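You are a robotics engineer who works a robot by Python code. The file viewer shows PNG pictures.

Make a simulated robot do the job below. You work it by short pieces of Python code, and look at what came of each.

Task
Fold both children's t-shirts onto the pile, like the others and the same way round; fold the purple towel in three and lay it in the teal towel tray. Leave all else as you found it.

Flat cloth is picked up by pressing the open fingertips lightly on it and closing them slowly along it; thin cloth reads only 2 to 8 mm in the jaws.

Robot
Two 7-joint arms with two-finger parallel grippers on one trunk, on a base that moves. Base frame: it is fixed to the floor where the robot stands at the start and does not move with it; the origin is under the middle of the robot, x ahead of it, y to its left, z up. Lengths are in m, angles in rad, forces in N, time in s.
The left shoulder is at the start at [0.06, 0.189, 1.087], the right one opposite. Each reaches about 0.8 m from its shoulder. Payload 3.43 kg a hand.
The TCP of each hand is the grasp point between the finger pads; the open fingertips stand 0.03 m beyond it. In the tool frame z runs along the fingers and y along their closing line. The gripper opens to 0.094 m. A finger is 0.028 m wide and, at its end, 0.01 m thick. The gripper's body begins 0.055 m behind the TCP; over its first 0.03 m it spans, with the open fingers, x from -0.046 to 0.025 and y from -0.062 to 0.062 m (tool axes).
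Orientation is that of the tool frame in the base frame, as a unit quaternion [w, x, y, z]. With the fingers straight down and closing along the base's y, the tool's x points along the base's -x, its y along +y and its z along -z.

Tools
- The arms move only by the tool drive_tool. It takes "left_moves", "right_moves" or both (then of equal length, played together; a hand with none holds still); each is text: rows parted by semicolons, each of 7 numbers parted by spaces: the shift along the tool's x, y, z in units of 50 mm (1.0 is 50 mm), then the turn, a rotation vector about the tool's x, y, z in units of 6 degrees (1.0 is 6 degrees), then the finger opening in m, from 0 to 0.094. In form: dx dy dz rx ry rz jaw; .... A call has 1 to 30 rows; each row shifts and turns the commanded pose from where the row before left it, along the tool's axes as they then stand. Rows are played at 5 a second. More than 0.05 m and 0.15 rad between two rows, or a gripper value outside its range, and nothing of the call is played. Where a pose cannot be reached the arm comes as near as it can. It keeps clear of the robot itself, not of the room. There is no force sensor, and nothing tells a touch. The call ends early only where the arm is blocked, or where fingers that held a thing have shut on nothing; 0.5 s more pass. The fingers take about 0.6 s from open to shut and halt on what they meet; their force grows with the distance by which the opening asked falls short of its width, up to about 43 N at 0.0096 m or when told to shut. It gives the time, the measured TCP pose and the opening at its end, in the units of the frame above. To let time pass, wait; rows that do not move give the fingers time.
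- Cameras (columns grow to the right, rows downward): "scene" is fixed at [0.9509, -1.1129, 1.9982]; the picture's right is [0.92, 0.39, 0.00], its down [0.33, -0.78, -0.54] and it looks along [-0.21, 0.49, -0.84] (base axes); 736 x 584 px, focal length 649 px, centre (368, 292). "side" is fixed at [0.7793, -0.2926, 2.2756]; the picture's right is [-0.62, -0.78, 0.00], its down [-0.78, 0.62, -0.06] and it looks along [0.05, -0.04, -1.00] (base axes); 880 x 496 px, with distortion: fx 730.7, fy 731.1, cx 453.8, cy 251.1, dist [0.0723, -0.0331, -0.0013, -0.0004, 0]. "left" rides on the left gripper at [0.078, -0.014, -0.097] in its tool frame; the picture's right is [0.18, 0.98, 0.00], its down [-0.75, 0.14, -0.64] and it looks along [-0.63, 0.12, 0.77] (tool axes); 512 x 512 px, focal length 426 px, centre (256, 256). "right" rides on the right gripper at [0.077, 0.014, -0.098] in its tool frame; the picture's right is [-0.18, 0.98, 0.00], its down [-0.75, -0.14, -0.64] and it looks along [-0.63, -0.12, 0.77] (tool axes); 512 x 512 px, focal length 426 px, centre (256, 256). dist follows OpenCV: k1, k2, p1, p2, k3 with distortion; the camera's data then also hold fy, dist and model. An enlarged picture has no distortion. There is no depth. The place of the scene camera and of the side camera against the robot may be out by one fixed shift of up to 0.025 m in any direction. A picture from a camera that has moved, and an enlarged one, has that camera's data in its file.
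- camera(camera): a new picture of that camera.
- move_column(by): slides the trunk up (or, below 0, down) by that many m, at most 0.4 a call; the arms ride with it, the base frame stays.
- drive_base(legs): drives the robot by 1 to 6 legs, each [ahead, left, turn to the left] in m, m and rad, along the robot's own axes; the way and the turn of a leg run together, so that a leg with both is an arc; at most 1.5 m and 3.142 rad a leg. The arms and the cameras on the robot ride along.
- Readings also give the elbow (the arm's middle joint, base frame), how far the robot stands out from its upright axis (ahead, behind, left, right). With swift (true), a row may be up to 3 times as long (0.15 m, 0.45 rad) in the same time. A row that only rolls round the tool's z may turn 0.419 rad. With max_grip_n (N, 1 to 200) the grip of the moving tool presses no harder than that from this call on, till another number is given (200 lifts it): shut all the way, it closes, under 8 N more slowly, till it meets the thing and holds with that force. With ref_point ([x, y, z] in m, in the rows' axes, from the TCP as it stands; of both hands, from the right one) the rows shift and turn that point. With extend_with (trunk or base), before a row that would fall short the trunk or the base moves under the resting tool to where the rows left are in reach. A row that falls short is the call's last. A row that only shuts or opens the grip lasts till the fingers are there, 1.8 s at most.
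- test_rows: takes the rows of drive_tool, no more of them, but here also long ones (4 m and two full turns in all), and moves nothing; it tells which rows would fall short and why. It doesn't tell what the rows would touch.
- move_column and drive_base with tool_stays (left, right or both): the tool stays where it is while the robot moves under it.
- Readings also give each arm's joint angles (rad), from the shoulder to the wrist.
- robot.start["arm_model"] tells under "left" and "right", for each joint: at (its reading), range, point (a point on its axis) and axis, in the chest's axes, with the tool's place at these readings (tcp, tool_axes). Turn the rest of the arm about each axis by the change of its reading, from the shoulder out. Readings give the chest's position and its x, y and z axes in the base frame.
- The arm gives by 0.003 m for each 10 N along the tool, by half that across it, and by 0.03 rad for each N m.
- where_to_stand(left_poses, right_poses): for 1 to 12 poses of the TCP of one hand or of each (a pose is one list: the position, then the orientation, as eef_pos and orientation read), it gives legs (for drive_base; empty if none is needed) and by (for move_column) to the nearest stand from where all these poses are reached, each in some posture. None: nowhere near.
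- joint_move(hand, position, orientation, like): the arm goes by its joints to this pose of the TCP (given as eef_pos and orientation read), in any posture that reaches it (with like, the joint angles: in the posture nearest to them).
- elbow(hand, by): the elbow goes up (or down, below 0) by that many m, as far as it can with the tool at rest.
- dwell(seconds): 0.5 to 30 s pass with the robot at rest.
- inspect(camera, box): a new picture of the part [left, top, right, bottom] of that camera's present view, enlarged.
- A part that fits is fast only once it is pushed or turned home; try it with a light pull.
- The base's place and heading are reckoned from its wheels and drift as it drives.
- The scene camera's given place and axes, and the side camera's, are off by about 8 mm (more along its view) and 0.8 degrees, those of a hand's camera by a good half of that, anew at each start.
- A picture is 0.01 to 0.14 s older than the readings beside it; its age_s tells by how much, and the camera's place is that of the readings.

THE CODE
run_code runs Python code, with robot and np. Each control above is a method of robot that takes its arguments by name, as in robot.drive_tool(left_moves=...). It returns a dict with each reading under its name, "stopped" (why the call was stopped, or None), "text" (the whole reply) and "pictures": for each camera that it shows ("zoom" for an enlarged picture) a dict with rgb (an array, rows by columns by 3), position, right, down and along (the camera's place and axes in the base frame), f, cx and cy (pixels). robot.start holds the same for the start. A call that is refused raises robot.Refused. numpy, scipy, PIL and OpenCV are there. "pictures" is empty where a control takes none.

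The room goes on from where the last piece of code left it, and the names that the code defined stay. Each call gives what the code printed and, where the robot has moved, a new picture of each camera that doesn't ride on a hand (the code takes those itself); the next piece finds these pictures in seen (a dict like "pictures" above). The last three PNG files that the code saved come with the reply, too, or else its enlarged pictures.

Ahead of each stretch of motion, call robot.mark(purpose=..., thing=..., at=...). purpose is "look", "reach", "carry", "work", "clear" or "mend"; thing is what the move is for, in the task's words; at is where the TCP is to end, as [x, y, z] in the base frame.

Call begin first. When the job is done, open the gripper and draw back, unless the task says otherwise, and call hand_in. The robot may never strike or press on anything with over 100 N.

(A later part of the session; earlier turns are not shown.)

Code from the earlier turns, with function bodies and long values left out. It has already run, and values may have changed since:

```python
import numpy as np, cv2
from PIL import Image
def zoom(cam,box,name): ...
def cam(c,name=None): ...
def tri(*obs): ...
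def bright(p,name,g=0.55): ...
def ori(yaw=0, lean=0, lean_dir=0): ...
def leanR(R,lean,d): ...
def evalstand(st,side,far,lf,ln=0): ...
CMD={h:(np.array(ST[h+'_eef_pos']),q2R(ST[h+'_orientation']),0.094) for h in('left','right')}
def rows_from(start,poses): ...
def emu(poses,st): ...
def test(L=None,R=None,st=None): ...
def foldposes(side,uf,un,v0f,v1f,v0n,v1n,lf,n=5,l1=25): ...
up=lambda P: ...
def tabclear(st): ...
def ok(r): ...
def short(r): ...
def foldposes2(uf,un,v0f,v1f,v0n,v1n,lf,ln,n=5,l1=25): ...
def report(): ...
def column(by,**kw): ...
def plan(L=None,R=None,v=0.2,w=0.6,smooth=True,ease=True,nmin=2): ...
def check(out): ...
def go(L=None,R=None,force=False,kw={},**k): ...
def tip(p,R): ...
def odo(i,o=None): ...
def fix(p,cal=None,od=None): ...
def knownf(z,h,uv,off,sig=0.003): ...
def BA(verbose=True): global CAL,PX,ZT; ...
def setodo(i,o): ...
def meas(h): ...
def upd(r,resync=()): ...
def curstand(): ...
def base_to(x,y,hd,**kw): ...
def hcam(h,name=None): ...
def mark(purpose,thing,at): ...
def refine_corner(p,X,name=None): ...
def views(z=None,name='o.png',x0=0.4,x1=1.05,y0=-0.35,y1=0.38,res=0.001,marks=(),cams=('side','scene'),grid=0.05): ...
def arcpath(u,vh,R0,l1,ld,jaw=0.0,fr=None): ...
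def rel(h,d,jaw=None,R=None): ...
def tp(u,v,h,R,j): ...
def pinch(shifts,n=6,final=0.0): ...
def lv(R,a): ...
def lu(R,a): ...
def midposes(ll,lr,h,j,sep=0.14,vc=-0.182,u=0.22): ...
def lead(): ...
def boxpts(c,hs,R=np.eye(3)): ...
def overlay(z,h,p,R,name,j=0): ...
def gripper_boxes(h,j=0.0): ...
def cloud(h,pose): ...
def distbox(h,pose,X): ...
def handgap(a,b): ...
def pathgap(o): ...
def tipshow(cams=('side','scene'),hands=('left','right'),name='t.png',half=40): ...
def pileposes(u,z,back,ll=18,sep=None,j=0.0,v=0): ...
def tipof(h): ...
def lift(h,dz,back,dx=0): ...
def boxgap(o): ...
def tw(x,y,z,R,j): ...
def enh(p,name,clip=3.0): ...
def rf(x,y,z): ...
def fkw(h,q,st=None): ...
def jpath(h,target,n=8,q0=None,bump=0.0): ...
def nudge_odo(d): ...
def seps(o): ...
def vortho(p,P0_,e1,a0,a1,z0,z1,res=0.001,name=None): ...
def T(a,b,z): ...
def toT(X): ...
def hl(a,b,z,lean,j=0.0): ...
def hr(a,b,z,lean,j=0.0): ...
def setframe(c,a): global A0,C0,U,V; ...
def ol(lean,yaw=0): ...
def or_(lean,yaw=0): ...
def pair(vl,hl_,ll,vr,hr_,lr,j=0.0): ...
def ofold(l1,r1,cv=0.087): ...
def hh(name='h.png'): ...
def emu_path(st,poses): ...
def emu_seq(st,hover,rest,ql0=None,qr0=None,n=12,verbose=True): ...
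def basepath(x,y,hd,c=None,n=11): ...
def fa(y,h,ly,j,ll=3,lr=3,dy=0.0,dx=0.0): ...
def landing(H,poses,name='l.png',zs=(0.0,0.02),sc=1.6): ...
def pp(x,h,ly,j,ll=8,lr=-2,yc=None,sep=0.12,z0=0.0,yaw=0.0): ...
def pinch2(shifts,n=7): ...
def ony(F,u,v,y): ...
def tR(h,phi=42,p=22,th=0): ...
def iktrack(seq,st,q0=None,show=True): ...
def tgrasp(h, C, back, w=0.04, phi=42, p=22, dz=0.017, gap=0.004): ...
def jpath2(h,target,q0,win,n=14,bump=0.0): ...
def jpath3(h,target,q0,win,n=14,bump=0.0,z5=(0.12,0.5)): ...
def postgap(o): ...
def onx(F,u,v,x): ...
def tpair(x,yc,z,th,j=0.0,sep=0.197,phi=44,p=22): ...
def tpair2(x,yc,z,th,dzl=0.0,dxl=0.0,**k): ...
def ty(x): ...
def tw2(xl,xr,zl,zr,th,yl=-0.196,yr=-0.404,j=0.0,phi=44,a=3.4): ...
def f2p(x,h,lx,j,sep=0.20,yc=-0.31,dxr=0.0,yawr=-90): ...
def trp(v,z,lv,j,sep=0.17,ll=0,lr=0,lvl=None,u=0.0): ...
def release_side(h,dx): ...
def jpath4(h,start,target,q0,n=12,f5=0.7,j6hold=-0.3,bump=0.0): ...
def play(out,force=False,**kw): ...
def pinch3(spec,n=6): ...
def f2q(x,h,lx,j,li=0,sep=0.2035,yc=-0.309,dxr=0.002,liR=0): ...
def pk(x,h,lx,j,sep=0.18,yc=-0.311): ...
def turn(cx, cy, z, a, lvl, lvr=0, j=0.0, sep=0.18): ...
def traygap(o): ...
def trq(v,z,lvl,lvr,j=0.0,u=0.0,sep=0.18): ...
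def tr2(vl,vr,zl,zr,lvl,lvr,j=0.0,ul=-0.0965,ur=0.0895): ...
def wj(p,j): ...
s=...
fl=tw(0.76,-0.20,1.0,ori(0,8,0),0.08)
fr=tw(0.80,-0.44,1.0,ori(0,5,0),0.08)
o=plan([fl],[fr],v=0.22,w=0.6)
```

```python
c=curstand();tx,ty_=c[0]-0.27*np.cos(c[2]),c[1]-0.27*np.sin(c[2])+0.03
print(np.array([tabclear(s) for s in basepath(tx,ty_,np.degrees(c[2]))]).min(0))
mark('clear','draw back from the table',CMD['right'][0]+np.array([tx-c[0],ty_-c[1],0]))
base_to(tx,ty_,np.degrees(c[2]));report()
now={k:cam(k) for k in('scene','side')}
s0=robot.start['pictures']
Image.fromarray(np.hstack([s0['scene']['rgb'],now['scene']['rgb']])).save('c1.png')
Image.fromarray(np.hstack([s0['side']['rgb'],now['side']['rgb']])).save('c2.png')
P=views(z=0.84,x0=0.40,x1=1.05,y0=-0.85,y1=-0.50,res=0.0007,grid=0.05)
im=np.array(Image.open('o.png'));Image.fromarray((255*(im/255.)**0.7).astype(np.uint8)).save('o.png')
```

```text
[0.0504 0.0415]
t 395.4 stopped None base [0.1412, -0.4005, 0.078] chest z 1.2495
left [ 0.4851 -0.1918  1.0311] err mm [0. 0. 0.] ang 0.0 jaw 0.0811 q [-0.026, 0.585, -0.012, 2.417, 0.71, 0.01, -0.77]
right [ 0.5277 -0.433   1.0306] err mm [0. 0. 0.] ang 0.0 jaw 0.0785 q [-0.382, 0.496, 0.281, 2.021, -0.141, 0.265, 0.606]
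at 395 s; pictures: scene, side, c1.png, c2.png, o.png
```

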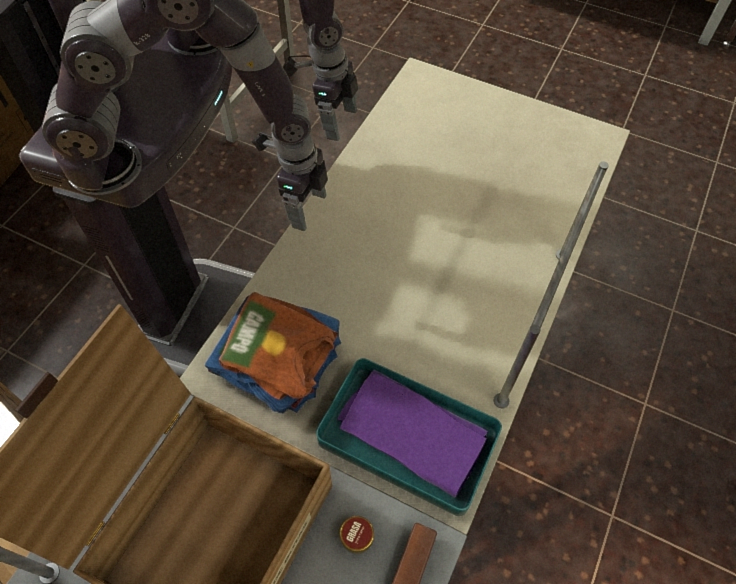

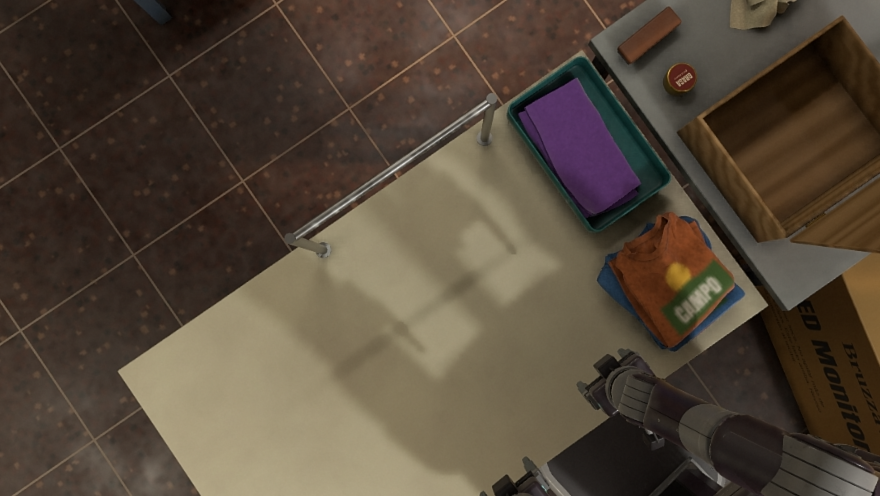

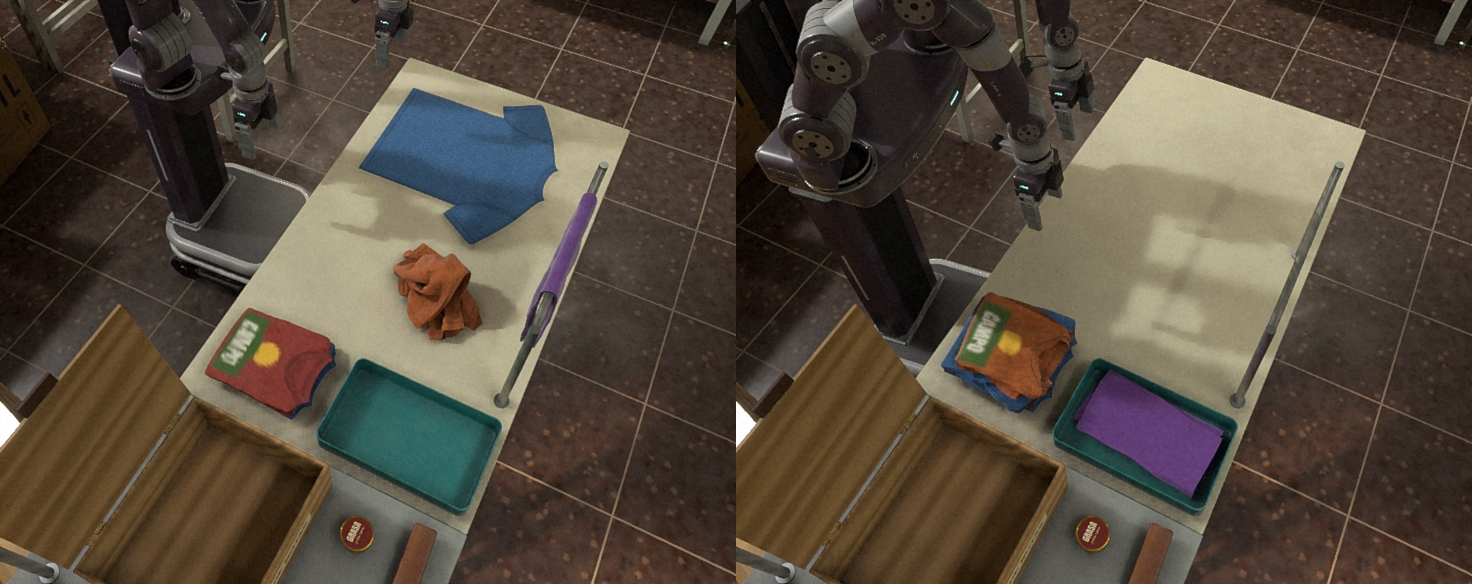

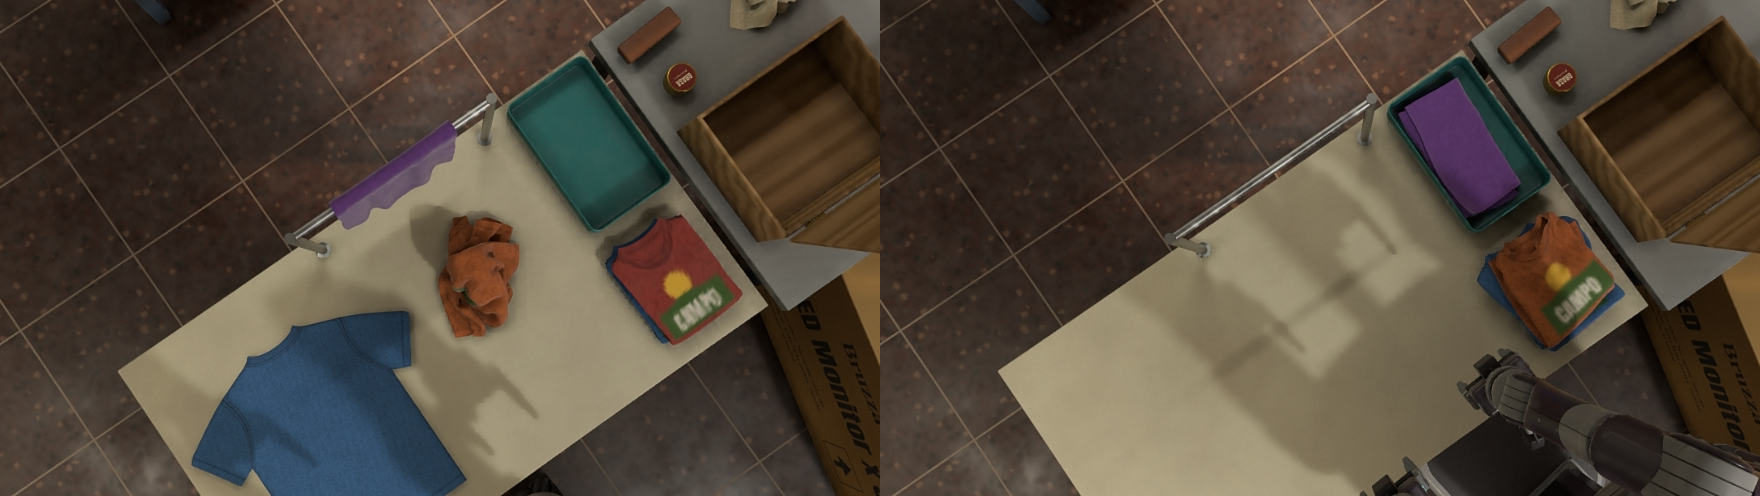

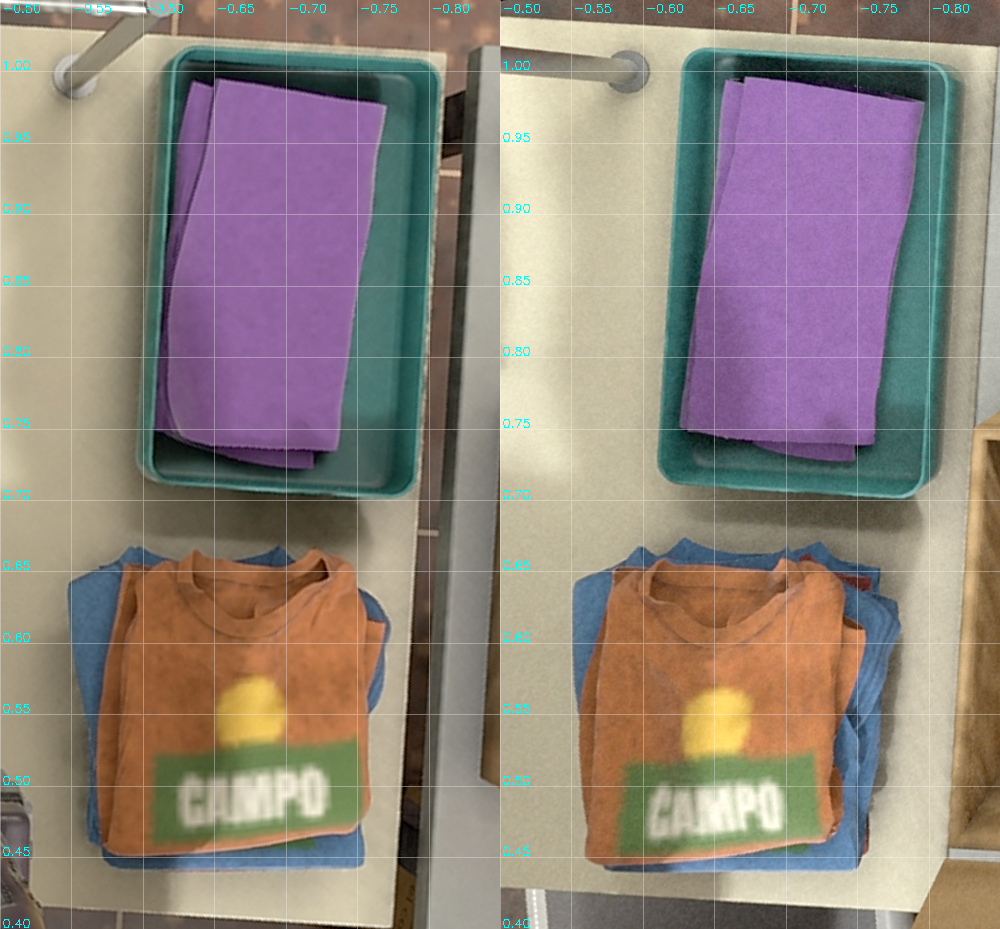

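```python
za=zoom('scene',[195,280,355,420],'z1.png');zb=zoom('side',[580,200,770,360],'z2.png');bright(za,'z1.png',0.6);bright(zb,'z2.png',0.6)
def sun(p):
    im=p['rgb'].astype(int);m=(im[...,0]>1.9*im[...,2])&(im[...,1]>0.68*im[...,0])&(im[...,0]>im[...,1])&(im[...,0]>100)
    n,lab,st_,cen=cv2.connectedComponentsWithStats(m.astype(np.uint8));ctr=np.array(im.shape[1::-1])/2
    k=min([i for i in range(1,n) if st_[i,4]>800],key=lambda i:np.linalg.norm(cen[i]-ctr));return cen[k]
a,b=sun(za),sun(zb);print(a,b,tri((fix(za),*a),(fix(zb),*b)))
zt=zoom('scene',[310,350,510,520],'z3.png');bright(zt,'z3.png',0.6)
```

```text
[347.7002 269.8284] [451.6492 236.0431] (array([ 0.552 , -0.6692,  0.8688]), [0.002526106455583406, 0.002526106455583622])
at 395 s; pictures: z1.png, z2.png, z3.png
```

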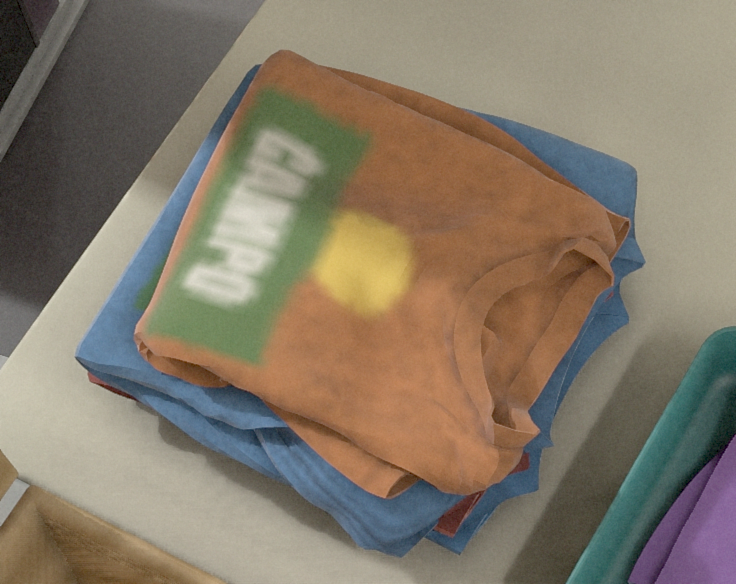

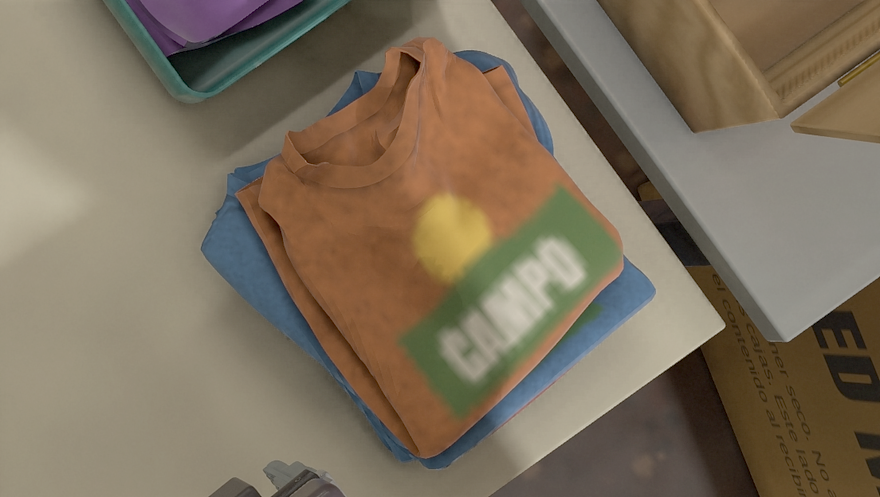

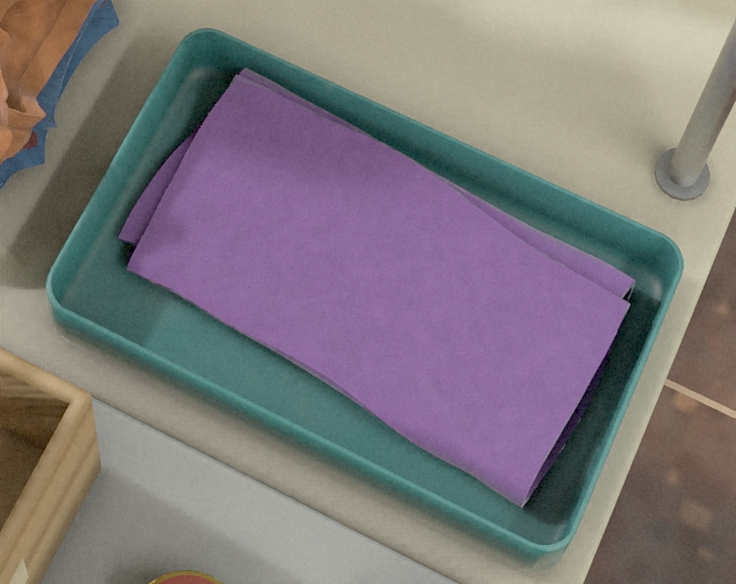

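Request:
hand_in()

```text
Handed in.
```

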